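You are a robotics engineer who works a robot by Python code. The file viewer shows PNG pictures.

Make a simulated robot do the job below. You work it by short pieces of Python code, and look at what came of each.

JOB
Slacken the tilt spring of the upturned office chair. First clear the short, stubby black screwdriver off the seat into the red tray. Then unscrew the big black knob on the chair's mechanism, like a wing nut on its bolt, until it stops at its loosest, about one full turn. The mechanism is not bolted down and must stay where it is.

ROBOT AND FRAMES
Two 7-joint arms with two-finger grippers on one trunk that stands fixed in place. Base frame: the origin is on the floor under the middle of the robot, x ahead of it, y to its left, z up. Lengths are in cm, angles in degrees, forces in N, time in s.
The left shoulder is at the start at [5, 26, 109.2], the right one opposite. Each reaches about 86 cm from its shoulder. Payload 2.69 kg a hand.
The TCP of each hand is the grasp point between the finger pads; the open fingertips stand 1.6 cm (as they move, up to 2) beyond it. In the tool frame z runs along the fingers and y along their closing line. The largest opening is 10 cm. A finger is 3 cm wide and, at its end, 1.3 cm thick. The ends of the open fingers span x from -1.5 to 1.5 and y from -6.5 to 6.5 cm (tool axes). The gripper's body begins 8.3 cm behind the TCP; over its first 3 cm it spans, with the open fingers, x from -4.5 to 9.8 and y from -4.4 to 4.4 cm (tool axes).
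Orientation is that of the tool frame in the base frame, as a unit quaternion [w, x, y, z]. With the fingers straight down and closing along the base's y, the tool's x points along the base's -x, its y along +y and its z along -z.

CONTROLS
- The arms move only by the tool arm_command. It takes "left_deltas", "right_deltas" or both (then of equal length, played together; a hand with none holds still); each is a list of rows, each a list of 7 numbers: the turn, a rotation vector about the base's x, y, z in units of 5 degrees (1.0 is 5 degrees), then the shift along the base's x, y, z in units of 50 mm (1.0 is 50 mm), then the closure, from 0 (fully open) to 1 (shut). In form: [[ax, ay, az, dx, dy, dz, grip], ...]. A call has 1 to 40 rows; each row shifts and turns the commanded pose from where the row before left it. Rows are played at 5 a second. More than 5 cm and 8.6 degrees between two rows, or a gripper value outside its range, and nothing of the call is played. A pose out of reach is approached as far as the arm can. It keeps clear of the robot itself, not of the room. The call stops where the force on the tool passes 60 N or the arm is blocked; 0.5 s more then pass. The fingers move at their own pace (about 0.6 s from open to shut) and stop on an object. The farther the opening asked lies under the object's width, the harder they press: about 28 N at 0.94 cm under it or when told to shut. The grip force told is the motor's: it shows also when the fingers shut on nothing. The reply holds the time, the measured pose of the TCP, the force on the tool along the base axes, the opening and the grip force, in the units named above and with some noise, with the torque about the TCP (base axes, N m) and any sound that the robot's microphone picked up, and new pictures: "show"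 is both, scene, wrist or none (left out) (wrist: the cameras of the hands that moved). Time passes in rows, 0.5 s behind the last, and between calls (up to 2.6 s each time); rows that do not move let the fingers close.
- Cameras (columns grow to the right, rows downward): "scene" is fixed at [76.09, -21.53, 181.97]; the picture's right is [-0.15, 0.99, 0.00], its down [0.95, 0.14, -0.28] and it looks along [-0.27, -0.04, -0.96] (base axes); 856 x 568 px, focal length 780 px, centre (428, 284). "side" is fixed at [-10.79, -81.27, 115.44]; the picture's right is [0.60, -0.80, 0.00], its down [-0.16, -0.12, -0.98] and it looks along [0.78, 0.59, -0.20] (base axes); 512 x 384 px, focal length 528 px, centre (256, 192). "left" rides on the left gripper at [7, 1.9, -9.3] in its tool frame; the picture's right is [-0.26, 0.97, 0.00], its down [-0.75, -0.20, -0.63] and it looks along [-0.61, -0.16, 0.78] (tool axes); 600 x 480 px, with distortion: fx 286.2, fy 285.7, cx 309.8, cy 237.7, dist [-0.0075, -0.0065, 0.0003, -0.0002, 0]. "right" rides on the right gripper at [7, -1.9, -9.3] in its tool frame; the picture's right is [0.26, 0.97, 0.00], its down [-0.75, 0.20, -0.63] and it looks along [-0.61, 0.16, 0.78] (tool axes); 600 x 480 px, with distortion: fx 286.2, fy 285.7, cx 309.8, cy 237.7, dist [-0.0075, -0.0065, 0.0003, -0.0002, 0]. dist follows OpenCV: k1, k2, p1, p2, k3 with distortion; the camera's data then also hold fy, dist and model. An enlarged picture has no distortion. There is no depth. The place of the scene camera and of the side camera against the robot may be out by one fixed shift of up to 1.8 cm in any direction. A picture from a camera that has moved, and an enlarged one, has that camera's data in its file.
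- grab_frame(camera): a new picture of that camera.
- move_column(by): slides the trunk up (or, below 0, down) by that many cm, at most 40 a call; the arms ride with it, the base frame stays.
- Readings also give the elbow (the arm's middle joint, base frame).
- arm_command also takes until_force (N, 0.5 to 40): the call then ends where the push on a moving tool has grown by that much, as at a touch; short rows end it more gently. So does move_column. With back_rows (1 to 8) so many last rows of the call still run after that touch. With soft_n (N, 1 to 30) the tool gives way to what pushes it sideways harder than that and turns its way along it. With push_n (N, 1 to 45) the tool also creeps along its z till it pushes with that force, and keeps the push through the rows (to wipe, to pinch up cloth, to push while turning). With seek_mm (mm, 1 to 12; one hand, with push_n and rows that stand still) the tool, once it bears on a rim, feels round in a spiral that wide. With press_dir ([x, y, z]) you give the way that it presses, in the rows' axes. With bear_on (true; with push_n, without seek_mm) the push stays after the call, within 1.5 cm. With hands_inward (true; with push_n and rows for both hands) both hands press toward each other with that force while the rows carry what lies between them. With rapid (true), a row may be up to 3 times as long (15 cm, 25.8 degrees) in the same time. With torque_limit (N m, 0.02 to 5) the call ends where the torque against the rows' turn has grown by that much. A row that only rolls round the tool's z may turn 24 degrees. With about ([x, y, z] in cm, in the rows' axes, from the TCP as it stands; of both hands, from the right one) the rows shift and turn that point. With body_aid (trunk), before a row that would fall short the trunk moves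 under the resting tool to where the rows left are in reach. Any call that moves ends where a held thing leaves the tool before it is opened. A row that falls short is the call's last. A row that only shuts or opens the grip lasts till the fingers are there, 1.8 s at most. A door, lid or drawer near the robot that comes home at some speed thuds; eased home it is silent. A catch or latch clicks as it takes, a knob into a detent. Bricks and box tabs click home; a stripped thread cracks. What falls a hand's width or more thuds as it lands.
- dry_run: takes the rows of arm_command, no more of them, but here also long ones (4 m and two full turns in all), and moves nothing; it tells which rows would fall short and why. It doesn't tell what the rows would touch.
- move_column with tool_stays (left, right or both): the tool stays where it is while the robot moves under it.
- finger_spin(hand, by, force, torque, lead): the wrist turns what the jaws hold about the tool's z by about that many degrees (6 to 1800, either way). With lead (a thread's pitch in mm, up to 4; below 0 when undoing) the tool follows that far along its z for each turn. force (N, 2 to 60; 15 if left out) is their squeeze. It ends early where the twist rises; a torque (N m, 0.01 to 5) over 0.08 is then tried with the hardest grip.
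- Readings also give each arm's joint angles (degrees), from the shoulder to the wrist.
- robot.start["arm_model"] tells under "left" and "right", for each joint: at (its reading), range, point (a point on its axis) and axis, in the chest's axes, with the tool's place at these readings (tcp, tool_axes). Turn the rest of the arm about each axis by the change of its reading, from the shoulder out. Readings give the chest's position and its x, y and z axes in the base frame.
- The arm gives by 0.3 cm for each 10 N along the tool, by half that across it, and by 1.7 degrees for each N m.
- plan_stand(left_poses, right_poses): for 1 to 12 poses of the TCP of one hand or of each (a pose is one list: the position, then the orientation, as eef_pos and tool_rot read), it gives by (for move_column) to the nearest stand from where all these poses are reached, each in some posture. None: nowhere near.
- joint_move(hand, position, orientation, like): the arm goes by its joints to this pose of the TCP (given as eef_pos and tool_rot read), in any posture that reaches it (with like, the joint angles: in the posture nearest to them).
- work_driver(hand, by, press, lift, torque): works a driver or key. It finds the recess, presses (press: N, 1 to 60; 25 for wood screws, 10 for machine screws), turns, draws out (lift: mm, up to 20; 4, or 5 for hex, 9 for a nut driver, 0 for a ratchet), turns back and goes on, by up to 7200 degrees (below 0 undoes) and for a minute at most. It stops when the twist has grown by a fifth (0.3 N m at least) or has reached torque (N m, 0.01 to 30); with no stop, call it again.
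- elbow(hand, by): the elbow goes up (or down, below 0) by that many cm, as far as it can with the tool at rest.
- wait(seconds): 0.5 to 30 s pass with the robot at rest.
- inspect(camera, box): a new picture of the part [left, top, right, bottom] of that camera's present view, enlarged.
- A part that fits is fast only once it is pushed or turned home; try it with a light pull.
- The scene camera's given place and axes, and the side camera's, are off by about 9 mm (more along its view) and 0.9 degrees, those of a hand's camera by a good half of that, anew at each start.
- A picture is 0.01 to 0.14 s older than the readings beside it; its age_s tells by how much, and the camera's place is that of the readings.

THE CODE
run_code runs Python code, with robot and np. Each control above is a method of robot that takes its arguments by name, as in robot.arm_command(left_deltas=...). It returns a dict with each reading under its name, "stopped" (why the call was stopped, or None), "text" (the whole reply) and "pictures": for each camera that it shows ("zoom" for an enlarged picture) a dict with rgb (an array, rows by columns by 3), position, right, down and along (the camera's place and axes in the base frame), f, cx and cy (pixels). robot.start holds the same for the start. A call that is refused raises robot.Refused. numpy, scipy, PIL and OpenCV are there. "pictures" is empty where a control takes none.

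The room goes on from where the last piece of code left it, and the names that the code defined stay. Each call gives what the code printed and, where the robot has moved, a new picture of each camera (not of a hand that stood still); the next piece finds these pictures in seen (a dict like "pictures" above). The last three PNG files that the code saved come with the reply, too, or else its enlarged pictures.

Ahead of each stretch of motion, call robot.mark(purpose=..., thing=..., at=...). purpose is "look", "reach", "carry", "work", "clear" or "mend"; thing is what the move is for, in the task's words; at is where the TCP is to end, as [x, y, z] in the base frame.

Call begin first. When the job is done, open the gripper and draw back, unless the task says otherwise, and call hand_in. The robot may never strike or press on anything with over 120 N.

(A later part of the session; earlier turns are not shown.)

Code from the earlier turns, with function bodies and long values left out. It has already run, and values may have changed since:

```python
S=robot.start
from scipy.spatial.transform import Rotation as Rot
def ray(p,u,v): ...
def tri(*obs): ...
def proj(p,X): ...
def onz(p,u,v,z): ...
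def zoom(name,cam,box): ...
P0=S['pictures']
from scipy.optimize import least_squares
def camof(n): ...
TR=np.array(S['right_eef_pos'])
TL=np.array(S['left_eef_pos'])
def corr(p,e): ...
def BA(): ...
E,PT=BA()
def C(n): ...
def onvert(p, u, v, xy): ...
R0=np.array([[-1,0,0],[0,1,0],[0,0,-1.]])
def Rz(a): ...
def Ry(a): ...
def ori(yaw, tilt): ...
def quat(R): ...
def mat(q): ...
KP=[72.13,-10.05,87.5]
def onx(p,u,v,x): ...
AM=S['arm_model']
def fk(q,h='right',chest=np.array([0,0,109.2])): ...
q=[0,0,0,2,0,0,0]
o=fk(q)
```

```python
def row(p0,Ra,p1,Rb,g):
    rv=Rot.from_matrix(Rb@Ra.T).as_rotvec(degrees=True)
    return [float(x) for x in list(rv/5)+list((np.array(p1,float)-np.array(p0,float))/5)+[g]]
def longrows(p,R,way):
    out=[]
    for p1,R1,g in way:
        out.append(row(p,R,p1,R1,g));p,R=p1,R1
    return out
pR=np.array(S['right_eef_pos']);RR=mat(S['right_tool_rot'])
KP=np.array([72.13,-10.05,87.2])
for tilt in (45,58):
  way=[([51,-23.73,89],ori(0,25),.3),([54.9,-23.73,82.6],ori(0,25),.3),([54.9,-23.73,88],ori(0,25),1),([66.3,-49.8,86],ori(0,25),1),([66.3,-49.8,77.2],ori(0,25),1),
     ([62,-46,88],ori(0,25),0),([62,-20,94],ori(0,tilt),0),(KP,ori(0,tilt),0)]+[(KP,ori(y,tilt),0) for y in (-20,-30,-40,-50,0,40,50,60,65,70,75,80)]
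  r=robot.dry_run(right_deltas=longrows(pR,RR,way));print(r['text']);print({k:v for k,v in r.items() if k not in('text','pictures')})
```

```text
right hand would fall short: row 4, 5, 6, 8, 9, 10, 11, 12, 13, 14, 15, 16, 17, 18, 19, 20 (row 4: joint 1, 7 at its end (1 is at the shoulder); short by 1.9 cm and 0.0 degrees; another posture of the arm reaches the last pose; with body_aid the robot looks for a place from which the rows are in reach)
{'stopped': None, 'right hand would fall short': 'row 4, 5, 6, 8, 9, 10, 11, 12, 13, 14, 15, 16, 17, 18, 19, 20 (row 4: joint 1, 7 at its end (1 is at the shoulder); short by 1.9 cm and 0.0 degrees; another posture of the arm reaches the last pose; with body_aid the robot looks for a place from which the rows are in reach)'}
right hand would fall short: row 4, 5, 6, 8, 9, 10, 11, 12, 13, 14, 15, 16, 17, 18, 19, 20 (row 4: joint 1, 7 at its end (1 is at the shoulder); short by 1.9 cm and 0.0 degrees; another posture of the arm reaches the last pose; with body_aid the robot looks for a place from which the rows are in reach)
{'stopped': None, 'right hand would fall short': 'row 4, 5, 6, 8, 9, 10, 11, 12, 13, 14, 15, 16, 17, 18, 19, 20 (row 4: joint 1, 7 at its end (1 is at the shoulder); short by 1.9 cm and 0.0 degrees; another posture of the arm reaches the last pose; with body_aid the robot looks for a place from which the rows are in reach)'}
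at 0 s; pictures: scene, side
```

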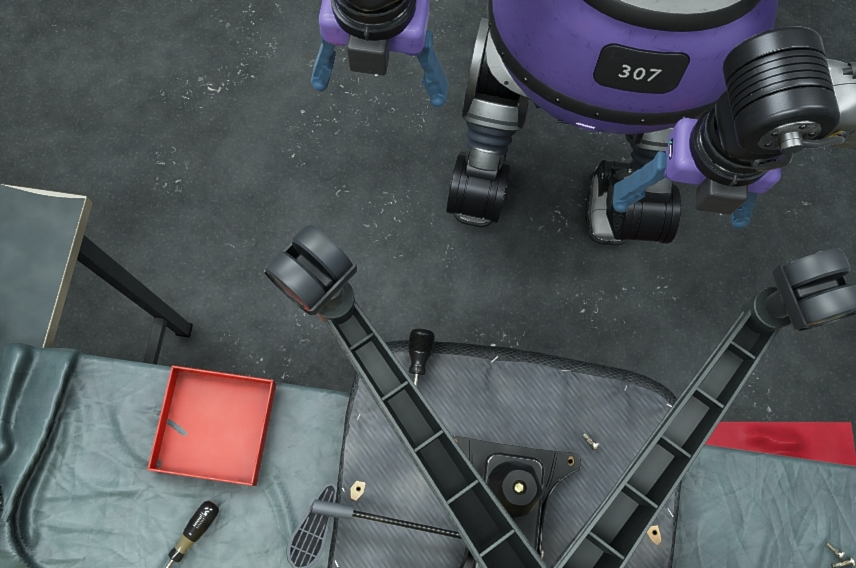

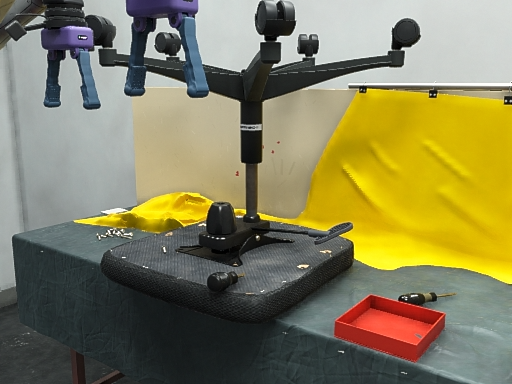

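```python
LIM=np.array(AM['right']['range'])
def rotm(a,th):
    K=np.array([[0,-a[2],a[1]],[a[2],0,-a[0]],[-a[1],a[0],0]]);return np.eye(3)+np.sin(th)*K+(1-np.cos(th))*K@K
MOD={h:(np.array(AM[h]['point']),np.array(AM[h]['axis'])/np.linalg.norm(AM[h]['axis'],axis=1)[:,None],np.array(AM[h]['at']),np.array(AM[h]['tcp']),Rot.from_matrix(np.array(AM[h]['tool_axes']).T).as_matrix()) for h in AM}
def fk(q,h='right',cz=109.2):
    Pn,An,at,tcp,TA=MOD[h];chest=np.array([0,0,cz]);R=np.eye(3);t=np.zeros(3);pts=[];axs=[]
    for i in range(7):
        p=Pn[i];a=An[i];pts.append(R@p+t+chest);axs.append(R@a)
        Ri=rotm(a,np.radians(q[i]-at[i]));t=t+R@(p-Ri@p);R=R@Ri
    return R@tcp+t+chest,R@TA,np.array(pts),np.array(axs)
def swivel(pts,h='right'):
    s,e,w=pts[1],pts[3],pts[5];n=(w-s)/np.linalg.norm(w-s);d=np.array([0,0,-1.]);d-=n*(d@n);d/=np.linalg.norm(d)
    o=np.cross(d,n)*(1 if h=='right' else -1)
    return np.degrees(np.arctan2((e-s)@o,(e-s)@d))  # 0 down, 90 outward
def ik(p,R,q0,sw,h='right',cz=109.2):
    def f(q):
        x,Rq,pts,_=fk(q,h,cz)
        return np.r_[x-p,Rot.from_matrix(Rq@R.T).as_rotvec()*20,(swivel(pts,h)-sw)*.2]
    s=least_squares(f,np.array(q0,float),method='lm',max_nfev=400);q=(s.x+180)%360-180
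    return q,np.linalg.norm(s.fun)
def margin(q):return np.minimum(q-LIM[:,0],LIM[:,1]-q)
def flipw(q):
    q=q.copy();q[4]+=180;q[5]*=-1;q[6]+=180;return (q+180)%360-180
print('start swivel',swivel(fk(S['right_joint angles'])[2]))
poses={'pre':([51,-23.73,91],ori(0,25)),'grasp':([54.9,-23.73,82.6],ori(0,25)),'tray':([66.3,-49.8,77.2],ori(0,25)),'tray-20':([66.3,-49,77.2],ori(-20,25))}
for y in(-45,-30,0,20,45,60,70):poses['k%d'%y]=(KP,ori(y,55))
for sw in (20,45,70,95):
    print('swivel',sw)
    for k,(p,R) in poses.items():
        q,e=ik(np.array(p),R,[50,20,0,60,0,0,0],sw);q2=flipw(q)
        print('  ',k,q.round(),round(e,2),margin(q).min().round(),'|',q2[4:].round(),margin(q2).min().round())
```

```text
start swivel 116.39936649679701
swivel 20
   pre [  36.   15.  -14.  117.   20. -123.   23.] 0.0 -8.0 | [-160.  123. -157.] -8.0
   grasp [  29.   14.  -15.  107.   15. -106.   19.] 0.0 9.0 | [-165.  106. -161.] -1.0
   tray [ 45.  27.  -1.  56.  26. -79. -15.] 0.0 36.0 | [-154.   79.  165.] 7.0
   tray-20 [ 44.  25.  -3.  60.  16. -81.   9.] 0.0 34.0 | [-164.   81. -171.] 0.0
   k-45 [ 62. -17. -31.  38. -34. -86.  76.] 0.0 6.0 | [ 146.   86. -104.] 6.0
   k-30 [ 53. -11. -33.  58. -28. -81.  61.] 0.0 12.0 | [ 152.   81. -119.] 12.0
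   k0 [ 45.  -0. -29.  76.  -6. -67.  31.] 0.0 23.0 | [ 174.   67. -149.] -10.0
   k20 [ 44.   4. -24.  77.  17. -61.   5.] 0.0 27.0 | [-163.   61. -175.] -3.0
   k45 [ 49.   8. -20.  67.  48. -63. -30.] 0.0 31.0 | [-132.   63.  150.] 22.0
   k60 [ 55.   8. -19.  54.  62. -69. -51.] 0.0 31.0 | [-118.   69.  129.] 31.0
   k70 [  61.    7.  -19.   41. -111.   74.  115.] 0.0 30.0 | [ 69. -74. -65.] 30.0
swivel 45
   pre [  45.   34.  -32.  117.   42. -111.   43.] 0.0 4.0 | [-138.  111. -137.] 4.0
   grasp [ 38.  32. -34. 107.  34. -98.  38.] 0.0 17.0 | [-146.   98. -142.] 17.0
   tray [ 48.  39. -25.  56.  46. -72.  -5.] 0.0 43.0 | [-134.   72.  175.] -3.0
   tray-20 [ 48.  37. -26.  60.  35. -75.  21.] 0.0 40.0 | [-145.   75. -159.] 13.0
   k-45 [ 67. -11. -54.  38. -10. -89.  84.] 0.0 12.0 | [170.  89. -96.] -6.0
   k-30 [ 61.  -2. -54.  58.  -8. -85.  73.] 0.0 21.0 | [ 172.   85. -107.] -8.0
   k0 [ 54.  11. -50.  76.   7. -67.  47.] 0.0 34.0 | [-173.   67. -133.] -9.0
   k20 [ 53.  17. -46.  77.  27. -55.  22.] 0.0 40.0 | [-153.   55. -158.] 11.0
   k45 [ 56.  19. -43.  67.  63. -51. -21.] 0.0 42.0 | [-117.   51.  159.] 13.0
   k60 [ 61.  17. -42.  54.  82. -58. -47.] 0.0 40.0 | [-98.  58. 133.] 39.0
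   k70 [ 66.  14. -43.  41.  92. -66. -64.] 0.0 37.0 | [-88.  66. 116.] 37.0
swivel 70
   pre [ 65.  49. -59. 117.  58. -95.  58.] 0.0 20.0 | [-122.   95. -122.] 20.0
   grasp [ 57.  45. -62. 107.  49. -84.  53.] 0.0 31.0 | [-131.   84. -127.] 31.0
   tray [ 58.  47. -54.  56.  65. -63.   3.] 0.0 52.0 | [-115.   63. -177.] -5.0
   tray-20 [ 59.  46. -55.  60.  54. -66.  30.] 0.0 49.0 | [-126.   66. -150.] 22.0
   k-45 [ 75.  -8. -76.  38.  13. -89.  92.] 0.0 15.0 | [-167.   89.  -88.] -3.0
   k-30 [ 72.   3. -76.  58.  13. -84.  85.] 0.0 26.0 | [-167.   84.  -95.] -3.0
   k0 [ 68.  19. -73.  76.  20. -63.  64.] 0.0 42.0 | [-160.   63. -116.] 4.0
   k20 [ 67.  25. -71.  77.  36. -47.  40.] 0.0 48.0 | [-144.   47. -140.] 20.0
   k45 [ 68.  27. -68.  67.  79. -38. -14.] 0.0 50.0 | [-101.   38.  166.] 6.0
   k60 [ 71.  24. -68.  54. 105. -47. -48.] 0.0 47.0 | [-75.  47. 132.] 40.0
   k70 [ 73.  19. -69.  41. -63.  57. 114.] 0.0 39.0 | [117. -57. -66.] 39.0
swivel 95
   pre [ 98.  53. -98. 117.  70. -75.  67.] 0.0 27.0 | [-110.   75. -113.] 27.0
   grasp [ 86.  49. -98. 107.  61. -68.  65.] 0.0 37.0 | [-119.   68. -115.] 37.0
   tray [ 75.  51. -89.  56.  85. -51.   6.] 0.0 54.0 | [ -95.   51. -174.] -2.0
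   tray-20 [ 76.  49. -90.  60.  72. -55.  37.] 0.0 57.0 | [-108.   55. -143.] 29.0
   k-45 [ 83.  -8. -99.  38.  36. -85.  99.] 0.0 15.0 | [-144.   85.  -81.] 15.0
   k-30 [ 84.   4. -99.  58.  33. -79.  96.] 0.0 27.0 | [-147.   79.  -84.] 17.0
   k0 [ 84.  20. -99.  76.  31. -56.  80.] 0.0 43.0 | [-149.   56. -100.] 15.0
   k20 [ 84.  27. -98.  77.  41. -37.  58.] 0.0 49.0 | [-139.   37. -122.] 25.0
   k45 [ 83.  29. -97.  67. 100. -24. -14.] 0.0 50.0 | [-80.  24. 166.] 6.0
   k60 [ 83.  25. -96.  54. 134. -37. -57.] 0.0 30.0 | [-46.  37. 123.] 48.0
   k70 [ 82.  20. -95.  41. 144. -50. -73.] 0.0 20.0 | [-36.  50. 107.] 39.0
at 0 s; pictures: none, as the robot has not moved
```

```python
def seg(a,b,r,n=8):return [(np.array(a,float)+(np.array(b,float)-np.array(a,float))*t,r) for t in np.linspace(0,1,n)]
def armsph(q,h='right',cz=109.2):
    x,R,pts,ax=fk(q,h,cz);sg=-1 if h=='right' else 1;T=lambda *v:x+R@np.array(v,float)
    s=seg(pts[2],pts[3],5.5)+seg(pts[3],pts[5],4.5,10)+seg(pts[5]-1.5*ax[5],pts[5]+1.5*ax[5],4.8,2)+seg(pts[5],T(0,0,-10),4.6,4)
    s+=[(T(7.8,2.1*sg,-10.3),2.4),(T(-4,0,-11),2.5)]+seg(T(0,4,-7),T(0,5.7,.6),1.5,4)+seg(T(0,-4,-7),T(0,-5.7,.6),1.5,4)
    return s
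def clear(A,B):
    a=np.array([x for x,_ in A]);b=np.array([x for x,_ in B]);ra=np.array([r for _,r in A]);rb=np.array([r for _,r in B])
    return round(float((np.linalg.norm(a[:,None]-b[None],axis=2)-ra[:,None]-rb[None]).min()),1)
CH=seg([82.9,-10,85],[82.9,-10,116],2.5,14)+seg([82.9,-10,115],[61.2,-30.3,120.3],2.8,14)+seg([82.9,-10,115],[56.6,4.84,120.3],2.8,14)+[(np.array([60,-31.5,126.]),4.2),(np.array([56,6.5,126.]),4.2)]
LA=armsph(S['left_joint angles'],'left')
q0=np.array(S['right_joint angles'])
RF=Rz(180)
for nm,R,seed,sw in [('opt1',ori(0,25),[65,49,-59,117,58,-95,58],70),('opt1',ori(0,25),[65,49,-59,117,58,-95,58],55),('opt2',ori(0,25)@RF,[65,49,-59,117,-122,95,58],75)]:
    q1,e=ik(np.array([50.7,-23.73,91.6]),R,seed,sw);print(nm,q1.round(),e)
    for t in np.linspace(0,1,11):
        q=q0+(q1-q0)*t;x,Rq,pts,_=fk(q);A=armsph(q)
        print('  ',x.round(),Rq[:,2].round(2),'elbow',pts[3].round(),'chair',clear(A,CH),'left',clear(A,LA))
for nm,F,seed in [('opt1',np.eye(3),[60,10,-60,70,20,-60,50]),('opt2',RF,[60,10,-60,70,-140,60,50])]:
  for tilt in (55,) if nm=='opt1' else (60,85):
    for sw in (45,70,95):
        out=[]
        for y in (-45,-35,-25,0,30,60,70):
            q,e=ik(KP,ori(y,tilt)@F,seed,sw)
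            if (q[5]>0)!=(nm=='opt2'):q=flipw(q)
            A=armsph(q);out.append((y,int(margin(q).min()),int(q[5]),clear(A,LA)))
        print(nm,tilt,sw,out)
```

```text
opt1 [ 65.  49. -58. 118.  59. -95.  58.] 4.404671376138638e-14
   [ 37. -31. 116.] [ 0.  0. -1.] elbow [ 12. -49. 132.] chair 12.0 left 17.8
   [ 40. -29. 117.] [ 0.18  0.43 -0.89] elbow [  8. -53. 128.] chair 12.4 left 16.6
   [ 43. -29. 120.] [ 0.4   0.71 -0.58] elbow [  6. -55. 124.] chair 7.9 left 20.7
   [ 47. -31. 124.] [ 0.6   0.78 -0.18] elbow [  5. -57. 120.] chair 3.3 left 21.1
   [ 50. -36. 126.] [0.77 0.63 0.14] elbow [  5. -59. 115.] chair 4.8 left 25.7
   [ 54. -42. 124.] [0.89 0.37 0.26] elbow [  7. -59. 110.] chair 5.0 left 32.9
   [ 58. -44. 119.] [0.98 0.13 0.17] elbow [  9. -59. 106.] chair 7.3 left 32.2
   [ 60. -42. 111.] [ 1.    0.02 -0.09] elbow [ 13. -58. 103.] chair 10.9 left 29.9
   [ 60. -37. 102.] [ 0.91  0.03 -0.41] elbow [ 17. -56. 101.] chair 9.6 left 24.4
   [ 57. -29.  96.] [ 0.7   0.06 -0.71] elbow [ 22. -53. 100.] chair 11.7 left 18.0
   [ 51. -24.  92.] [ 0.42  0.   -0.91] elbow [ 26. -50. 101.] chair 13.6 left 11.5
opt1 [  52.   41.  -41.  118.   50. -106.   50.] 2.4159423768183527e-14
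   [ 37. -31. 116.] [ 0.  0. -1.] elbow [ 12. -49. 132.] chair 12.0 left 17.8
   [ 40. -29. 117.] [ 0.2   0.44 -0.88] elbow [  9. -53. 128.] chair 12.0 left 16.2
   [ 44. -28. 121.] [ 0.43  0.72 -0.54] elbow [  7. -56. 124.] chair 7.4 left 20.5
   [ 48. -31. 125.] [ 0.63  0.77 -0.13] elbow [  6. -58. 119.] chair 2.9 left 21.0
   [ 51. -37. 127.] [0.79 0.58 0.2 ] elbow [  6. -59. 113.] chair 5.4 left 26.3
   [ 55. -43. 125.] [0.9  0.28 0.32] elbow [  7. -59. 108.] chair 5.6 left 34.1
   [ 58. -47. 119.] [0.98 0.02 0.21] elbow [ 10. -58. 103.] chair 9.3 left 33.3
   [ 60. -45. 110.] [ 0.99 -0.11 -0.08] elbow [ 13. -56. 100.] chair 11.7 left 30.3
   [ 60. -39. 101.] [ 0.9  -0.09 -0.42] elbow [ 17. -54.  97.] chair 10.6 left 24.6
   [ 57. -31.  95.] [ 0.7  -0.01 -0.71] elbow [ 22. -51.  95.] chair 12.2 left 18.1
   [ 51. -24.  92.] [ 0.42  0.   -0.91] elbow [ 26. -47.  94.] chair 13.7 left 11.3
opt2 [  71.   51.  -65.  118. -118.   92.   60.] 2.2281168428282824e-14
   [ 37. -31. 116.] [ 0.  0. -1.] elbow [ 12. -49. 132.] chair 12.0 left 17.8
   [ 37. -38. 114.] [ 0.07  0.01 -1.  ] elbow [  8. -53. 129.] chair 14.7 left 24.3
   [ 37. -43. 112.] [ 0.12  0.02 -0.99] elbow [  6. -55. 125.] chair 17.9 left 31.2
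   [ 37. -47. 108.] [ 0.14  0.04 -0.99] elbow [  5. -57. 120.] chair 21.1 left 33.0
   [ 38. -48. 103.] [ 0.16  0.07 -0.99] elbow [  5. -58. 115.] chair 22.0 left 32.4
   [ 39. -48.  99.] [ 0.17  0.09 -0.98] elbow [  6. -59. 111.] chair 21.3 left 31.4
   [ 41. -45.  95.] [ 0.18  0.1  -0.98] elbow [  9. -59. 107.] chair 19.0 left 29.7
   [ 44. -41.  93.] [ 0.21  0.09 -0.97] elbow [ 13. -58. 104.] chair 16.9 left 27.4
   [ 47. -36.  91.] [ 0.25  0.07 -0.97] elbow [ 17. -56. 102.] chair 14.7 left 24.1
   [ 49. -30.  91.] [ 0.32  0.04 -0.95] elbow [ 22. -54. 102.] chair 12.7 left 17.8
   [ 51. -24.  92.] [ 0.42  0.   -0.91] elbow [ 26. -51. 103.] chair 13.6 left 11.5
opt1 55 45 [(-45, 11, -88, 8.5), (-35, 18, -86, 9.9), (-25, 23, -82, 10.5), (0, 34, -66, 11.5), (30, 41, -51, 15.3), (60, 40, -58, 22.2), (70, 37, -65, 22.2)]
opt1 55 70 [(-45, 14, -88, 7.2), (-35, 22, -86, 8.7), (-25, 29, -81, 9.5), (0, 41, -63, 11.3), (30, 49, -40, 15.5), (60, 46, -46, 22.3), (70, 39, -57, 22.4)]
opt1 55 95 [(-45, 15, -85, 5.5), (-35, 23, -81, 6.8), (-25, 29, -76, 8.0), (0, 42, -56, 10.9), (30, 49, -27, 15.8), (60, 30, -36, 21.8), (70, 19, -50, 21.9)]
opt2 60 45 [(-45, 0, 88, 9.4), (-35, -1, 85, 10.9), (-25, -4, 80, 11.4), (0, -14, 63, 11.9), (30, 23, 45, 16.1), (60, 41, 54, 23.3), (70, 37, 63, 23.3)]
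opt2 60 70 [(-45, -8, 88, 8.0), (-35, -8, 86, 9.5), (-25, -8, 81, 10.4), (0, -3, 61, 11.7), (30, 29, 34, 16.4), (60, 47, 42, 23.3), (70, 39, 55, 23.5)]
opt2 60 95 [(-45, 14, 86, 6.2), (-35, 12, 83, 7.5), (-25, 10, 77, 8.7), (0, 7, 56, 11.5), (30, 28, 23, 16.9), (60, 49, 33, 22.8), (70, 39, 48, 22.9)]
opt2 85 45 [(-45, 6, 84, 13.8), (-35, 16, 80, 16.5), (-25, 23, 73, 17.6), (0, 19, 47, 17.3), (30, 10, 11, 21.8), (60, 41, 43, 25.2), (70, 30, 61, 26.6)]
opt2 85 70 [(-45, 3, 87, 12.5), (-35, 5, 86, 14.7), (-25, 7, 80, 16.2), (0, 10, 55, 17.2), (30, 14, 12, 21.7), (60, 47, 37, 25.2), (70, 30, 57, 26.5)]
opt2 85 95 [(-45, -11, 88, 10.8), (-35, -15, 88, 12.2), (-25, -12, 83, 13.7), (0, 0, 61, 17.2), (30, 32, 23, 21.5), (60, 48, 36, 25.2), (70, 30, 56, 25.7)]
at 0 s; pictures: none, as the robot has not moved
```

```python
def evalpath(qa,qb):
    xa=fk(qa)[0];xb=fk(qb)[0];dev=0;c=99;l=99;zmin=999;L=0;xp=xa
    for t in np.linspace(0,1,21):
        q=qa+(qb-qa)*t;x=fk(q)[0];A=armsph(q);u=np.clip((x-xa)@(xb-xa)/((xb-xa)@(xb-xa)),0,1)
        dev=max(dev,np.linalg.norm(x-xa-u*(xb-xa)));c=min(c,clear(A,CH));l=min(l,clear(A,LA));zmin=min(zmin,x[2]);L+=np.linalg.norm(x-xp);xp=x
    return dict(dev=round(dev,1),chair=c,left=l,zmin=round(zmin,1),L=round(L))
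res=[]
for p in ([50.7,-23.73,91.6],[46,-24,92],[44,-25,96],[42,-26,100],[46,-23.7,88]):
  for tilt in (25,35):
    for sw in (70,90,105):
        q1,e=ik(np.array(p),ori(0,tilt),[70,49,-65,117,58,-90,58],sw)
        print(p,tilt,sw,q1.round(),margin(q1).min().round(),{k:float(v) for k,v in evalpath(q0,q1).items()})
```

```text
[50.7, -23.73, 91.6] 25 70 [ 65.  49. -58. 118.  59. -95.  58.] 20.0 {'dev': 24.2, 'chair': 3.3, 'left': 11.5, 'zmin': 91.6, 'L': 73.0}
[50.7, -23.73, 91.6] 25 90 [ 91.  54. -90. 118.  69. -80.  66.] 26.0 {'dev': 21.7, 'chair': 4.5, 'left': 11.6, 'zmin': 91.6, 'L': 66.0}
[50.7, -23.73, 91.6] 25 105 [ 112.   51. -114.  118.   75.  -68.   70.] 26.0 {'dev': 19.3, 'chair': 2.2, 'left': 11.8, 'zmin': 91.6, 'L': 61.0}
[50.7, -23.73, 91.6] 35 70 [ 60.  52. -57. 124.  48. -91.  60.] 20.0 {'dev': 21.2, 'chair': 2.7, 'left': 12.7, 'zmin': 91.6, 'L': 65.0}
[50.7, -23.73, 91.6] 35 90 [ 89.  57. -90. 124.  56. -77.  71.] 20.0 {'dev': 18.8, 'chair': 3.0, 'left': 12.9, 'zmin': 91.6, 'L': 57.0}
[50.7, -23.73, 91.6] 35 105 [ 111.   54. -116.  124.   60.  -65.   79.] 20.0 {'dev': 16.4, 'chair': 1.2, 'left': 12.7, 'zmin': 91.6, 'L': 53.0}
[46, -24, 92] 25 70 [ 62.  53. -55. 127.  60. -99.  62.] 16.0 {'dev': 21.4, 'chair': 2.7, 'left': 13.3, 'zmin': 92.0, 'L': 69.0}
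[46, -24, 92] 25 90 [ 92.  59. -90. 127.  69. -82.  70.] 17.0 {'dev': 19.1, 'chair': 3.2, 'left': 13.4, 'zmin': 92.0, 'L': 61.0}
[46, -24, 92] 25 105 [ 116.   55. -117.  127.   74.  -69.   75.] 17.0 {'dev': 17.1, 'chair': 1.3, 'left': 13.3, 'zmin': 92.0, 'L': 57.0}
[46, -24, 92] 35 70 [ 56.  55. -53. 134.  49. -95.  64.] 10.0 {'dev': 18.6, 'chair': 2.7, 'left': 14.9, 'zmin': 92.0, 'L': 61.0}
[46, -24, 92] 35 90 [ 89.  61. -90. 134.  55. -80.  76.] 10.0 {'dev': 16.5, 'chair': 2.8, 'left': 14.6, 'zmin': 92.0, 'L': 54.0}
[46, -24, 92] 35 105 [ 115.   58. -119.  134.   59.  -68.   84.] 10.0 {'dev': 14.7, 'chair': 2.0, 'left': 14.3, 'zmin': 92.0, 'L': 50.0}
[44, -25, 96] 25 70 [  67.   56.  -52.  131.   68. -102.   64.] 13.0 {'dev': 20.4, 'chair': 3.5, 'left': 14.5, 'zmin': 96.0, 'L': 69.0}
[44, -25, 96] 25 90 [ 99.  62. -89. 131.  76. -85.  69.] 13.0 {'dev': 18.4, 'chair': 3.5, 'left': 14.5, 'zmin': 96.0, 'L': 61.0}
[44, -25, 96] 25 105 [ 126.   58. -119.  131.   81.  -71.   72.] 13.0 {'dev': 16.7, 'chair': 0.4, 'left': 12.7, 'zmin': 96.0, 'L': 57.0}
[44, -25, 96] 35 70 [ 61.  58. -49. 137.  57. -99.  65.] 7.0 {'dev': 17.8, 'chair': 2.9, 'left': 15.4, 'zmin': 96.0, 'L': 61.0}
[44, -25, 96] 35 90 [ 97.  65. -89. 137.  64. -82.  74.] 7.0 {'dev': 15.9, 'chair': 2.8, 'left': 15.5, 'zmin': 96.0, 'L': 54.0}
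[44, -25, 96] 35 105 [ 126.   61. -121.  137.   67.  -69.   80.] 7.0 {'dev': 14.5, 'chair': 1.8, 'left': 11.8, 'zmin': 96.0, 'L': 50.0}
[42, -26, 100] 25 70 [  73.   58.  -50.  133.   76. -106.   65.] 9.0 {'dev': 20.7, 'chair': 4.9, 'left': 15.2, 'zmin': 100.0, 'L': 70.0}
[42, -26, 100] 25 90 [108.  65. -90. 133.  84. -88.  68.] 11.0 {'dev': 18.7, 'chair': 3.7, 'left': 14.4, 'zmin': 100.0, 'L': 63.0}
[42, -26, 100] 25 105 [ 137.   61. -122.  133.   89.  -74.   69.] 11.0 {'dev': 16.7, 'chair': -0.0, 'left': 10.8, 'zmin': 100.0, 'L': 59.0}
[42, -26, 100] 35 70 [  67.   60.  -46.  139.   66. -102.   66.] 5.0 {'dev': 18.0, 'chair': 3.6, 'left': 15.1, 'zmin': 100.0, 'L': 63.0}
[42, -26, 100] 35 90 [107.  68. -90. 139.  73. -84.  73.] 5.0 {'dev': 16.0, 'chair': 3.2, 'left': 13.9, 'zmin': 100.0, 'L': 55.0}
[42, -26, 100] 35 105 [ 139.   63. -125.  139.   76.  -71.   76.] 5.0 {'dev': 14.3, 'chair': 1.7, 'left': 9.6, 'zmin': 100.0, 'L': 51.0}
[46, -23.7, 88] 25 70 [ 56.  53. -56. 127.  54. -95.  62.] 17.0 {'dev': 21.1, 'chair': 2.5, 'left': 13.9, 'zmin': 88.0, 'L': 68.0}
[46, -23.7, 88] 25 90 [ 86.  58. -91. 127.  62. -80.  72.] 17.0 {'dev': 18.7, 'chair': 3.3, 'left': 13.7, 'zmin': 88.0, 'L': 60.0}
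[46, -23.7, 88] 25 105 [ 109.   55. -117.  127.   67.  -67.   78.] 17.0 {'dev': 16.6, 'chair': 2.3, 'left': 13.5, 'zmin': 88.0, 'L': 56.0}
[46, -23.7, 88] 35 70 [ 50.  55. -55. 133.  42. -91.  64.] 11.0 {'dev': 18.3, 'chair': 3.1, 'left': 15.5, 'zmin': 88.0, 'L': 60.0}
[46, -23.7, 88] 35 90 [ 83.  60. -91. 133.  48. -78.  78.] 11.0 {'dev': 16.3, 'chair': 4.1, 'left': 15.2, 'zmin': 88.0, 'L': 53.0}
[46, -23.7, 88] 35 105 [ 108.   57. -119.  133.   51.  -67.   87.] 11.0 {'dev': 14.3, 'chair': 3.5, 'left': 14.9, 'zmin': 88.0, 'L': 50.0}
at 0 s; pictures: none, as the robot has not moved
```

```python
for W,tw in (([39,-29.5,108],5),([40,-29,104],10),([41,-28,100],12),([39,-30,100],0),([43,-27,100],25)):
  for sw0 in (105,116):
    qa,e=ik(np.array(W),ori(0,tw),q0,sw0)
    print(W,tw,sw0,qa.round(),round(e,2))
    for p,tilt,sw in (([50.3,-23.73,91],28,70),([50.3,-23.73,91],28,90),([48,-23.73,91],35,80)):
        q1,e=ik(np.array(p),ori(0,tilt),[70,49,-65,117,58,-90,58],sw)
        print('    ',p,tilt,sw,{k:float(v) for k,v in evalpath(qa,q1).items()})
```

```text
[39, -29.5, 108] 5 105 [ -30.  123.   55.  116.  -60.   91. -130.] 0.0
     [50.3, -23.73, 91] 28 70 {'dev': 22.0, 'chair': 2.8, 'left': 12.0, 'zmin': 91.0, 'L': 68.0}
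     [50.3, -23.73, 91] 28 90 {'dev': 19.3, 'chair': 1.7, 'left': 12.2, 'zmin': 91.0, 'L': 59.0}
     [48, -23.73, 91] 35 80 {'dev': 17.5, 'chair': 2.5, 'left': 13.6, 'zmin': 91.0, 'L': 57.0}
[39, -29.5, 108] 5 116 [ -19.  129.   39.  116.  -54.   83. -135.] 0.0
     [50.3, -23.73, 91] 28 70 {'dev': 22.2, 'chair': 2.8, 'left': 12.0, 'zmin': 91.0, 'L': 67.0}
     [50.3, -23.73, 91] 28 90 {'dev': 19.6, 'chair': 2.6, 'left': 12.2, 'zmin': 91.0, 'L': 58.0}
     [48, -23.73, 91] 35 80 {'dev': 17.6, 'chair': 3.2, 'left': 13.9, 'zmin': 91.0, 'L': 55.0}
[40, -29, 104] 10 105 [ -34.  120.   54.  122.  -69.   84. -126.] 0.0
     [50.3, -23.73, 91] 28 70 {'dev': 21.9, 'chair': 2.6, 'left': 12.0, 'zmin': 91.0, 'L': 67.0}
     [50.3, -23.73, 91] 28 90 {'dev': 19.1, 'chair': 2.4, 'left': 12.2, 'zmin': 91.0, 'L': 57.0}
     [48, -23.73, 91] 35 80 {'dev': 17.4, 'chair': 3.4, 'left': 13.1, 'zmin': 91.0, 'L': 56.0}
[40, -29, 104] 10 116 [ -21.  127.   38.  122.  -63.   75. -130.] 0.0
     [50.3, -23.73, 91] 28 70 {'dev': 22.0, 'chair': 2.7, 'left': 12.0, 'zmin': 91.0, 'L': 66.0}
     [50.3, -23.73, 91] 28 90 {'dev': 19.3, 'chair': 3.1, 'left': 12.2, 'zmin': 91.0, 'L': 56.0}
     [48, -23.73, 91] 35 80 {'dev': 17.4, 'chair': 4.0, 'left': 13.9, 'zmin': 91.0, 'L': 54.0}
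[41, -28, 100] 12 105 [ -42.  120.   56.  125.  -77.   79. -122.] 0.0
     [50.3, -23.73, 91] 28 70 {'dev': 22.8, 'chair': 3.2, 'left': 12.0, 'zmin': 91.0, 'L': 66.0}
     [50.3, -23.73, 91] 28 90 {'dev': 19.6, 'chair': 2.7, 'left': 12.2, 'zmin': 91.0, 'L': 55.0}
     [48, -23.73, 91] 35 80 {'dev': 18.3, 'chair': 4.1, 'left': 12.5, 'zmin': 91.0, 'L': 55.0}
[41, -28, 100] 12 116 [ -29.  126.   40.  125.  -71.   70. -125.] 0.0
     [50.3, -23.73, 91] 28 70 {'dev': 22.9, 'chair': 3.5, 'left': 12.0, 'zmin': 91.0, 'L': 65.0}
     [50.3, -23.73, 91] 28 90 {'dev': 19.8, 'chair': 3.8, 'left': 12.2, 'zmin': 91.0, 'L': 54.0}
     [48, -23.73, 91] 35 80 {'dev': 18.3, 'chair': 4.3, 'left': 13.6, 'zmin': 91.0, 'L': 53.0}
[39, -30, 100] 0 105 [ -41.  120.   54.  120.  -67.   86. -129.] 0.0
     [50.3, -23.73, 91] 28 70 {'dev': 23.3, 'chair': 3.5, 'left': 12.0, 'zmin': 91.0, 'L': 65.0}
     [50.3, -23.73, 91] 28 90 {'dev': 20.4, 'chair': 2.8, 'left': 12.2, 'zmin': 91.0, 'L': 56.0}
     [48, -23.73, 91] 35 80 {'dev': 19.2, 'chair': 3.9, 'left': 13.8, 'zmin': 91.0, 'L': 54.0}
[39, -30, 100] 0 116 [ -29.  126.   38.  120.  -61.   78. -133.] 0.0
     [50.3, -23.73, 91] 28 70 {'dev': 23.2, 'chair': 4.1, 'left': 12.0, 'zmin': 91.0, 'L': 64.0}
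     [50.3, -23.73, 91] 28 90 {'dev': 20.4, 'chair': 4.0, 'left': 12.2, 'zmin': 91.0, 'L': 54.0}
     [48, -23.73, 91] 35 80 {'dev': 19.0, 'chair': 4.3, 'left': 13.9, 'zmin': 91.0, 'L': 52.0}
[43, -27, 100] 25 105 [ -42.  119.   56.  131.  -91.   73. -114.] 0.0
     [50.3, -23.73, 91] 28 70 {'dev': 21.6, 'chair': 3.4, 'left': 12.0, 'zmin': 91.0, 'L': 65.0}
     [50.3, -23.73, 91] 28 90 {'dev': 18.0, 'chair': 2.8, 'left': 12.2, 'zmin': 91.0, 'L': 54.0}
     [48, -23.73, 91] 35 80 {'dev': 17.0, 'chair': 4.2, 'left': 11.5, 'zmin': 91.0, 'L': 55.0}
[43, -27, 100] 25 116 [ -28.  125.   39.  131.  -86.   63. -114.] 0.0
     [50.3, -23.73, 91] 28 70 {'dev': 21.8, 'chair': 3.3, 'left': 12.0, 'zmin': 91.0, 'L': 65.0}
     [50.3, -23.73, 91] 28 90 {'dev': 18.4, 'chair': 3.5, 'left': 12.2, 'zmin': 91.0, 'L': 53.0}
     [48, -23.73, 91] 35 80 {'dev': 17.2, 'chair': 4.7, 'left': 12.3, 'zmin': 91.0, 'L': 53.0}
at 0 s; pictures: none, as the robot has not moved
```

```python
for tilt in (45,60,75,88):
    print('tilt',tilt)
    for sw in (0,20,40,60,80,100):
        out=[]
        for y in (-45,-30,-15,0,15,30,45,60,70):
            q,e=ik(KP,ori(y,tilt)@RF,[60,10,-sw,70,-140,60,50],sw)
            if q[5]<0:q=flipw(q)
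            out.append('%4d/%3d/%4d'%(q[4],q[5],q[6])+('!' if margin(q).min()<0 or e>.1 else ' '))
        print('%4d'%sw,' '.join(out))
for yaw,tilt in ((0,25),(-25,25),(-45,25),(-25,35),(-45,35),(-60,30)):
  way=[([51,-23.73,89],ori(0,tilt),.3),([54.9,-23.73,82.6],ori(0,tilt),.3),([54.9,-23.73,88],ori(0,tilt),1),([66.8,-48.5,86],ori(yaw,tilt),1),([66.8,-48.5,77.2],ori(yaw,tilt),1),
     ([62,-46,88],ori(yaw,tilt),0),([60,-20,94],ori(0,55),0),(KP,ori(0,55),0)]+[(KP,ori(y,55),0) for y in (-20,-30,-40,0,20,40,50,60,70)]
  r=robot.dry_run(right_deltas=longrows(pR,RR,way));print(yaw,tilt,r['text'])
```

```text
tilt 45
   0  138/ 84/  67   145/ 81/  49   155/ 77/  32   167/ 74/  15! -178/ 73/  -1! -164/ 74/ -19! -152/ 77/ -36  -143/ 81/ -53  -138/ 83/ -65 
  20  156/ 87/  72   161/ 85/  57   170/ 80/  42! -179/ 75/  27! -165/ 72/  10! -151/ 70/  -8  -138/ 71/ -27  -126/ 75/ -46  -120/ 78/ -60 
  40  175/ 89/  78!  179/ 86/  66! -174/ 80/  53! -165/ 74/  39! -153/ 67/  22  -139/ 64/   2  -123/ 64/ -19  -109/ 68/ -42  -102/ 72/ -58 
  60 -165/ 88/  85! -163/ 85/  75  -159/ 78/  64  -153/ 70/  50  -142/ 61/  33  -127/ 55/  11  -109/ 54/ -14   -92/ 59/ -40   -83/ 65/ -58 
  80 -146/ 85/  90  -146/ 81/  84  -145/ 73/  74  -140/ 63/  61  -131/ 53/  43  -116/ 45/  19   -94/ 44/ -11   -73/ 50/ -42   -63/ 59/ -60 
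 100 -128/ 81/  95  -130/ 75/  91  -131/ 66/  82  -129/ 55/  70  -121/ 44/  53  -104/ 35/  25   -76/ 33/ -12   -52/ 43/ -47   -42/ 54/ -64 
tilt 60
   0  122/ 79/  73!  131/ 72/  55   144/ 64/  37   161/ 59/  18  -177/ 57/  -2! -157/ 60/ -23  -141/ 66/ -41  -129/ 73/ -59  -123/ 78/ -71 
  20  141/ 84/  77   146/ 78/  63   156/ 70/  48   170/ 62/  32! -170/ 56/  13! -149/ 54/  -9  -129/ 58/ -32  -113/ 65/ -54  -105/ 72/ -68 
  40  159/ 87/  83   162/ 82/  72   169/ 73/  60!  179/ 63/  46! -164/ 53/  28! -142/ 47/   3  -117/ 48/ -24   -96/ 56/ -51   -87/ 65/ -67 
  60  178/ 89/  90!  178/ 84/  82! -178/ 74/  72! -171/ 62/  61! -159/ 49/  44  -136/ 39/  17  -105/ 37/ -18   -78/ 47/ -51   -67/ 58/ -68 
  80 -163/ 88/  96  -164/ 83/  92! -165/ 73/  84! -162/ 59/  75  -154/ 44/  60  -133/ 30/  33   -91/ 26/ -15   -57/ 38/ -56   -46/ 52/ -73 
 100 -144/ 85/ 102  -148/ 79/ 101  -152/ 68/  96  -154/ 54/  89  -152/ 38/  78  -136/ 21/  53   -70/ 15/ -21   -30/ 32/ -68   -22/ 48/ -81 
tilt 75
   0  106/ 75/  83!  114/ 63/  66   128/ 50/  49   151/ 41/  26  -176/ 37/  -3! -146/ 42/ -32  -125/ 53/ -53  -112/ 66/ -69  -106/ 74/ -81 
  20  124/ 81/  86   129/ 71/  72   139/ 59/  59   155/ 46/  43  -178/ 37/  18! -143/ 35/ -16  -113/ 43/ -46   -95/ 57/ -67   -88/ 67/ -80 
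  40  143/ 85/  90   145/ 78/  79   150/ 66/  70   160/ 51/  59   178/ 37/  40! -144/ 27/   3  -101/ 32/ -40   -77/ 47/ -68   -68/ 61/ -81 
  60  162/ 88/  95   161/ 82/  88   162/ 71/  82   166/ 55/  74!  176/ 37/  62! -153/ 21/  30   -87/ 21/ -38   -55/ 39/ -73   -47/ 55/ -85 
  80 -179/ 89/ 101!  177/ 84/  98!  174/ 73/  94!  173/ 57/  89!  174/ 38/  83! -173/ 17/  67!  -59/  9/ -50   -28/ 33/ -84   -24/ 51/ -92 
 100 -160/ 87/ 107  -166/ 83/ 108! -172/ 73/ 106! -179/ 58/ 104!  173/ 39/ 104!  162/ 18/ 109    38/  7/-132     3/ 31/-101     0/ 50/-100 
tilt 88
   0   90/ 74/  96!   96/ 58/  81   107/ 41/  68   131/ 25/  46  -172/ 18/  -7! -124/ 28/ -53  -104/ 45/ -71   -94/ 62/ -83   -90/ 73/ -94 
  20  109/ 78/  97   112/ 67/  83   119/ 51/  74   132/ 34/  63   164/ 19/  33! -124/ 18/ -35   -89/ 34/ -69   -76/ 53/ -84   -71/ 67/ -94 
  40  128/ 82/  99   129/ 75/  88   131/ 61/  82   137/ 43/  77   149/ 24/  65  -144/  9/   0   -68/ 23/ -74   -54/ 46/ -89   -50/ 63/ -97 
  60  147/ 85/ 102   145/ 81/  95   144/ 68/  92   144/ 51/  90   144/ 31/  88   145/  8/  87   -31/ 14/ -95   -30/ 40/ -98   -29/ 60/-102 
  80  167/ 86/ 106!  162/ 85/ 103   157/ 74/ 102   152/ 58/ 103   145/ 38/ 106   124/ 17/ 125    27/ 14/-139    -2/ 38/-111    -6/ 58/-107 
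 100 -173/ 87/ 110!  179/ 86/ 112!  171/ 77/ 113!  161/ 63/ 116   148/ 45/ 122   123/ 28/ 142    66/ 22/-162    26/ 39/-124    15/ 58/-113 
0 25 right hand would fall short: row 4, 5, 6, 8, 9, 10, 11, 12, 13, 14, 15, 16, 17 (row 4: joint 1, 7 at its end (1 is at the shoulder); short by 1.3 cm and 0.0 degrees; another posture of the arm reaches the last pose; with body_aid the robot looks for a place from which the rows are in reach)
-25 25 right hand would fall short: row 5, 8, 9, 10, 11, 12, 13, 14, 15, 16, 17 (row 5: joint 1, 2 at its end (1 is at the shoulder); short by 6.4 cm and 0.0 degrees; another posture of the arm reaches the last pose; with body_aid the robot looks for a place from which the rows are in reach)
-45 25 right hand would fall short: row 4, 5, 6, 8, 9, 10, 11, 12, 13, 14, 15, 16, 17 (row 4: joint 1, 2 at its end (1 is at the shoulder); short by 0.5 cm and 1.0 degrees; another posture of the arm reaches the last pose; with body_aid the robot looks for a place from which the rows are in reach)
-25 35 right hand would fall short: row 5, 8, 9, 10, 11, 12, 13, 14, 15, 16, 17 (row 5: joint 1, 2 at its end (1 is at the shoulder); short by 4.2 cm and 0.0 degrees; another posture of the arm reaches the last pose; with body_aid the robot looks for a place from which the rows are in reach)
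-45 35 right hand would fall short: row 5, 6, 8, 9, 10, 11, 12, 13, 14, 15, 16, 17 (row 5: joint 1, 2 at its end (1 is at the shoulder); short by 7.6 cm and 0.0 degrees; another posture of the arm reaches the last pose; with body_aid the robot looks for a place from which the rows are in reach)
-60 30 right hand would fall short: row 4, 5, 6, 8, 9, 10, 11, 12, 13, 14, 15, 16, 17 (row 4: joint 1, 2 at its end (1 is at the shoulder); short by 2.9 cm and 6.0 degrees; another posture of the arm reaches the last pose; with body_aid the robot looks for a place from which the rows are in reach)
at 0 s; pictures: scene, side
```

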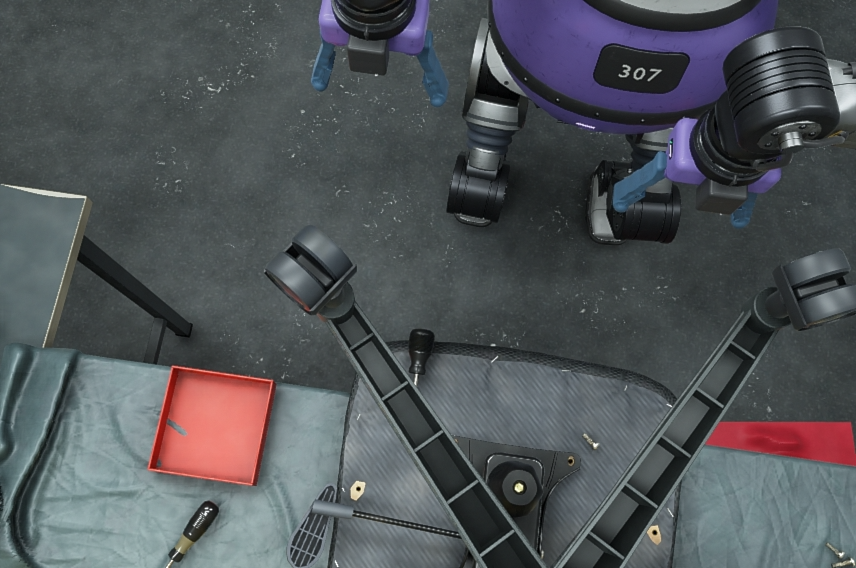

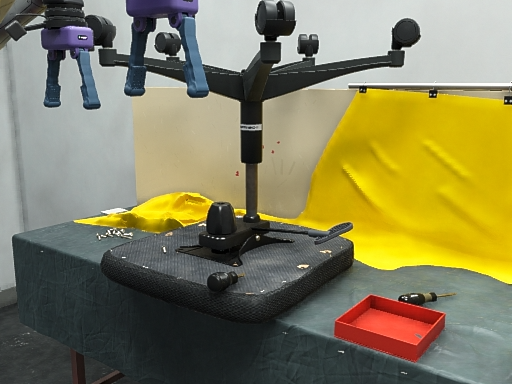

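```python
import itertools,time
t0=time.time();res=[]
for x,y,z,tilt,sw in itertools.product((34,40,46,52),(-24,-32,-40),(86,92,100),(10,25,40),(55,75,95)):
    p=np.array([x,y,z],float)
    q1,e=ik(p,ori(0,tilt),[70,49,-65,117,58,-90,58],sw)
    if e>.1 or margin(q1).min()<5 or q1[5]>0:continue
    r=evalpath(q0,q1);r['tot']=r['L']+np.linalg.norm(p-[52,-23.7,89])
    res.append((x,y,z,tilt,sw,{k:round(float(v),1) for k,v in r.items()}))
    if time.time()-t0>50:break
for r in sorted([r for r in res if r[5]['dev']<20],key=lambda r:-r[5]['chair'])[:30]:print(r)
```

```text
(40, -40, 86, 40, 95, {'dev': 13.7, 'chair': 10.5, 'left': 17.5, 'zmin': 86.0, 'L': 47.0, 'tot': 67.5})
(46, -32, 86, 40, 95, {'dev': 13.9, 'chair': 7.4, 'left': 17.3, 'zmin': 86.0, 'L': 47.0, 'tot': 57.7})
(52, -40, 92, 40, 95, {'dev': 18.5, 'chair': 7.4, 'left': 17.6, 'zmin': 92.0, 'L': 54.0, 'tot': 70.6})
(34, -32, 100, 10, 95, {'dev': 19.2, 'chair': 7.1, 'left': 17.3, 'zmin': 100.0, 'L': 68.0, 'tot': 90.7})
(40, -32, 86, 25, 95, {'dev': 15.3, 'chair': 7.1, 'left': 17.1, 'zmin': 86.0, 'L': 53.0, 'tot': 67.9})
(40, -32, 92, 25, 95, {'dev': 15.4, 'chair': 7.0, 'left': 17.3, 'zmin': 92.0, 'L': 54.0, 'tot': 68.9})
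(52, -40, 86, 40, 95, {'dev': 17.3, 'chair': 6.7, 'left': 17.3, 'zmin': 86.0, 'L': 55.0, 'tot': 71.6})
(40, -32, 92, 10, 95, {'dev': 19.9, 'chair': 6.5, 'left': 17.0, 'zmin': 92.0, 'L': 67.0, 'tot': 81.9})
(52, -32, 100, 40, 95, {'dev': 19.4, 'chair': 6.4, 'left': 17.5, 'zmin': 100.0, 'L': 54.0, 'tot': 67.8})
(46, -32, 92, 25, 95, {'dev': 18.9, 'chair': 6.3, 'left': 17.2, 'zmin': 92.0, 'L': 59.0, 'tot': 69.7})
(40, -32, 100, 25, 95, {'dev': 17.8, 'chair': 6.2, 'left': 17.4, 'zmin': 100.0, 'L': 59.0, 'tot': 77.3})
(46, -32, 92, 40, 95, {'dev': 14.5, 'chair': 6.2, 'left': 17.4, 'zmin': 92.0, 'L': 46.0, 'tot': 56.7})
(52, -32, 86, 40, 95, {'dev': 16.3, 'chair': 6.2, 'left': 17.5, 'zmin': 86.0, 'L': 52.0, 'tot': 60.8})
(40, -40, 86, 25, 95, {'dev': 17.0, 'chair': 6.1, 'left': 16.1, 'zmin': 86.0, 'L': 59.0, 'tot': 79.5})
(46, -32, 86, 25, 95, {'dev': 18.2, 'chair': 5.7, 'left': 17.2, 'zmin': 86.0, 'L': 58.0, 'tot': 68.7})
(40, -32, 86, 10, 95, {'dev': 19.6, 'chair': 5.6, 'left': 17.0, 'zmin': 86.0, 'L': 65.0, 'tot': 79.9})
(40, -40, 86, 40, 75, {'dev': 14.1, 'chair': 5.6, 'left': 11.0, 'zmin': 86.0, 'L': 62.0, 'tot': 82.5})
(46, -32, 100, 40, 95, {'dev': 16.4, 'chair': 5.6, 'left': 17.5, 'zmin': 100.0, 'L': 50.0, 'tot': 65.0})
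(40, -40, 100, 40, 95, {'dev': 13.6, 'chair': 5.5, 'left': 13.3, 'zmin': 100.0, 'L': 56.0, 'tot': 79.0})
(52, -32, 92, 40, 95, {'dev': 17.1, 'chair': 5.4, 'left': 17.5, 'zmin': 92.0, 'L': 52.0, 'tot': 60.8})
(40, -32, 100, 25, 75, {'dev': 19.7, 'chair': 5.2, 'left': 14.8, 'zmin': 100.0, 'L': 68.0, 'tot': 86.3})
(46, -24, 86, 40, 95, {'dev': 14.4, 'chair': 5.1, 'left': 17.0, 'zmin': 86.0, 'L': 49.0, 'tot': 55.7})
(40, -24, 86, 25, 95, {'dev': 15.3, 'chair': 4.8, 'left': 16.8, 'zmin': 86.0, 'L': 54.0, 'tot': 66.4})
(52, -24, 86, 40, 95, {'dev': 16.7, 'chair': 4.5, 'left': 15.1, 'zmin': 86.0, 'L': 54.0, 'tot': 57.0})
(46, -24, 86, 40, 75, {'dev': 16.5, 'chair': 4.4, 'left': 16.3, 'zmin': 86.0, 'L': 54.0, 'tot': 60.7})
(46, -32, 86, 40, 75, {'dev': 15.6, 'chair': 4.4, 'left': 15.0, 'zmin': 86.0, 'L': 56.0, 'tot': 66.7})
(34, -40, 86, 10, 95, {'dev': 18.4, 'chair': 4.3, 'left': 15.0, 'zmin': 86.0, 'L': 69.0, 'tot': 93.5})
(34, -24, 100, 10, 75, {'dev': 19.7, 'chair': 4.0, 'left': 12.7, 'zmin': 100.0, 'L': 75.0, 'tot': 96.1})
(40, -24, 86, 25, 75, {'dev': 17.3, 'chair': 3.9, 'left': 15.6, 'zmin': 86.0, 'L': 61.0, 'tot': 73.4})
(40, -24, 100, 25, 75, {'dev': 19.1, 'chair': 3.9, 'left': 13.5, 'zmin': 100.0, 'L': 67.0, 'tot': 83.3})
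at 0 s; pictures: none, as the robot has not moved
```

```python
for p,tilt in (([44,-31,90],32),([44,-32,89],35),([45,-29,89],35)):
  for sw in (70,80,88,95,102,110):
    q1,e=ik(np.array(p,float),ori(0,tilt),[70,49,-65,117,58,-90,58],sw)
    print(p,tilt,sw,q1.round(),{k:float(v) for k,v in evalpath(q0,q1).items()})
q1,e=ik(np.array([44,-32,89.]),ori(0,35),[70,49,-65,117,58,-90,58],92)
for t in np.linspace(0,1,11):
    q=q0+(q1-q0)*t;x,Rq,pts,_=fk(q);A=armsph(q)
    print('  ',x.round(),Rq[:,2].round(2),'elbow',pts[3].round(),'chair',clear(A,CH),'left',clear(A,LA))
```

```text
[44, -31, 90] 32 70 [ 35.  66. -33. 135.  53. -89.  53.] {'dev': 17.7, 'chair': 2.4, 'left': 14.7, 'zmin': 90.0, 'L': 63.0}
[44, -31, 90] 32 80 [ 52.  72. -53. 135.  56. -81.  59.] {'dev': 16.8, 'chair': 3.3, 'left': 15.4, 'zmin': 90.0, 'L': 58.0}
[44, -31, 90] 32 88 [ 77.  75. -80. 135.  58. -75.  63.] {'dev': 16.2, 'chair': 4.6, 'left': 16.4, 'zmin': 90.0, 'L': 54.0}
[44, -31, 90] 32 95 [ 102.   75. -107.  135.   59.  -69.   66.] {'dev': 15.4, 'chair': 5.7, 'left': 17.3, 'zmin': 90.0, 'L': 51.0}
[44, -31, 90] 32 102 [ 122.   72. -129.  135.   60.  -64.   70.] {'dev': 14.2, 'chair': 5.8, 'left': 17.7, 'zmin': 90.0, 'L': 48.0}
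[44, -31, 90] 32 110 [ 136.   67. -145.  135.   61.  -57.   74.] {'dev': 13.0, 'chair': 4.7, 'left': 17.8, 'zmin': 90.0, 'L': 48.0}
[44, -32, 89] 35 70 [ 25.  67. -26. 136.  48. -85.  52.] {'dev': 16.7, 'chair': 2.8, 'left': 14.3, 'zmin': 89.0, 'L': 61.0}
[44, -32, 89] 35 80 [ 41.  74. -45. 136.  51. -77.  58.] {'dev': 15.8, 'chair': 3.5, 'left': 15.0, 'zmin': 89.0, 'L': 57.0}
[44, -32, 89] 35 88 [ 67.  78. -73. 136.  52. -72.  63.] {'dev': 15.3, 'chair': 4.8, 'left': 16.1, 'zmin': 89.0, 'L': 52.0}
[44, -32, 89] 35 95 [  98.   78. -106.  136.   53.  -66.   67.] {'dev': 14.6, 'chair': 6.5, 'left': 17.3, 'zmin': 89.0, 'L': 48.0}
[44, -32, 89] 35 102 [ 122.   75. -132.  136.   53.  -61.   71.] {'dev': 13.3, 'chair': 7.0, 'left': 17.8, 'zmin': 89.0, 'L': 46.0}
[44, -32, 89] 35 110 [ 137.   69. -150.  136.   53.  -55.   77.] {'dev': 12.1, 'chair': 6.0, 'left': 17.8, 'zmin': 89.0, 'L': 46.0}
[45, -29, 89] 35 70 [ 38.  63. -39. 135.  46. -87.  57.] {'dev': 17.3, 'chair': 2.9, 'left': 15.1, 'zmin': 89.0, 'L': 60.0}
[45, -29, 89] 35 80 [ 55.  69. -59. 135.  49. -80.  63.] {'dev': 16.5, 'chair': 3.5, 'left': 15.8, 'zmin': 89.0, 'L': 56.0}
[45, -29, 89] 35 88 [ 75.  71. -81. 135.  51. -75.  68.] {'dev': 15.7, 'chair': 4.5, 'left': 16.6, 'zmin': 89.0, 'L': 52.0}
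[45, -29, 89] 35 95 [  95.   71. -103.  135.   52.  -69.   72.] {'dev': 14.9, 'chair': 5.3, 'left': 17.3, 'zmin': 89.0, 'L': 49.0}
[45, -29, 89] 35 102 [ 112.   69. -122.  135.   53.  -64.   76.] {'dev': 13.8, 'chair': 5.5, 'left': 17.7, 'zmin': 89.0, 'L': 47.0}
[45, -29, 89] 35 110 [ 126.   64. -138.  135.   53.  -58.   82.] {'dev': 12.7, 'chair': 4.7, 'left': 17.8, 'zmin': 89.0, 'L': 47.0}
   [ 37. -31. 116.] [ 0.  0. -1.] elbow [ 12. -49. 132.] chair 12.0 left 17.8
   [ 38. -30. 115.] [ 0.13  0.34 -0.93] elbow [  8. -52. 130.] chair 13.2 left 16.9
   [ 40. -29. 116.] [ 0.3   0.61 -0.74] elbow [  5. -54. 127.] chair 11.6 left 19.2
   [ 43. -30. 118.] [ 0.49  0.74 -0.46] elbow [  3. -56. 124.] chair 7.7 left 20.0
   [ 46. -32. 119.] [ 0.66  0.73 -0.18] elbow [  2. -57. 120.] chair 7.1 left 20.3
   [ 48. -35. 119.] [ 0.81  0.59 -0.  ] elbow [  2. -58. 117.] chair 8.5 left 24.1
   [ 51. -37. 115.] [0.91 0.41 0.03] elbow [  3. -59. 113.] chair 5.8 left 29.1
   [ 52. -38. 109.] [ 0.96  0.26 -0.1 ] elbow [  5. -59. 111.] chair 8.9 left 27.6
   [ 52. -36. 102.] [ 0.93  0.16 -0.33] elbow [  7. -59. 109.] chair 15.0 left 26.1
   [ 49. -34.  95.] [ 0.8   0.1  -0.59] elbow [ 10. -59. 108.] chair 19.2 left 25.0
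   [ 44. -32.  89.] [ 0.57 -0.   -0.82] elbow [ 14. -58. 108.] chair 23.2 left 23.4
at 0 s; pictures: none, as the robot has not moved
```

```python
p1=np.array([44.5,-31,89.5]);R1=ori(0,33)
q1,e=ik(p1,R1,[70,49,-65,117,58,-90,58],96)
print(q1.round(),evalpath(q0,q1))
robot.mark(purpose='reach',thing='stubby black screwdriver',at=[54.9,-23.7,82.6])
r=robot.joint_move(hand='right',position=p1.tolist(),orientation=quat(R1),like=[float(x) for x in q1])
print(r['text']);last=r
```

```text
[ 103.   75. -109.  134.   57.  -68.   68.] {'dev': np.float64(15.1), 'chair': 5.8, 'left': 17.3, 'zmin': np.float64(89.5), 'L': 50}
t: 4.6
left_eef_pos: [44.4, -0.13, 113.01]
left_tool_rot: [0.0, 0.0, 1.0, 0.0]
left_ft_force: [-1.6, 0.0, -0.1]
left_torque: [-0.02, -0.03, 0.0]
left_gripper_width: 10.01
left_grip_force: 0.0
left_joint angles: [106.8, 6.1, -69.1, 77.6, 102.8, -115.1, 77.5]
left_elbow: [36.3, 27.7, 119.65]
right_eef_pos: [44.53, -31.08, 89.42]
right_tool_rot: [0.282, 0.001, 0.959, 0.001]
right_ft_force: [0.3, -0.6, -0.9]
right_torque: [-0.03, 0.0, 0.0]
right_gripper_width: 9.99
right_grip_force: 0.1
right_joint angles: [97.4, 74.9, -103.7, 134.4, 56.5, -68.8, 66.9]
right_elbow: [14.95, -57.01, 110.53]
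trunk travel left (down, up): [-15.0, 17.2]
chest position: [-0.07, -0.03, 109.33]
chest axes: [[1.0, 0.0, 0.0], [0.0, 1.0, -0.0001], [0.0, 0.0001, 1.0]]
at 5 s; pictures: scene, right, side
```

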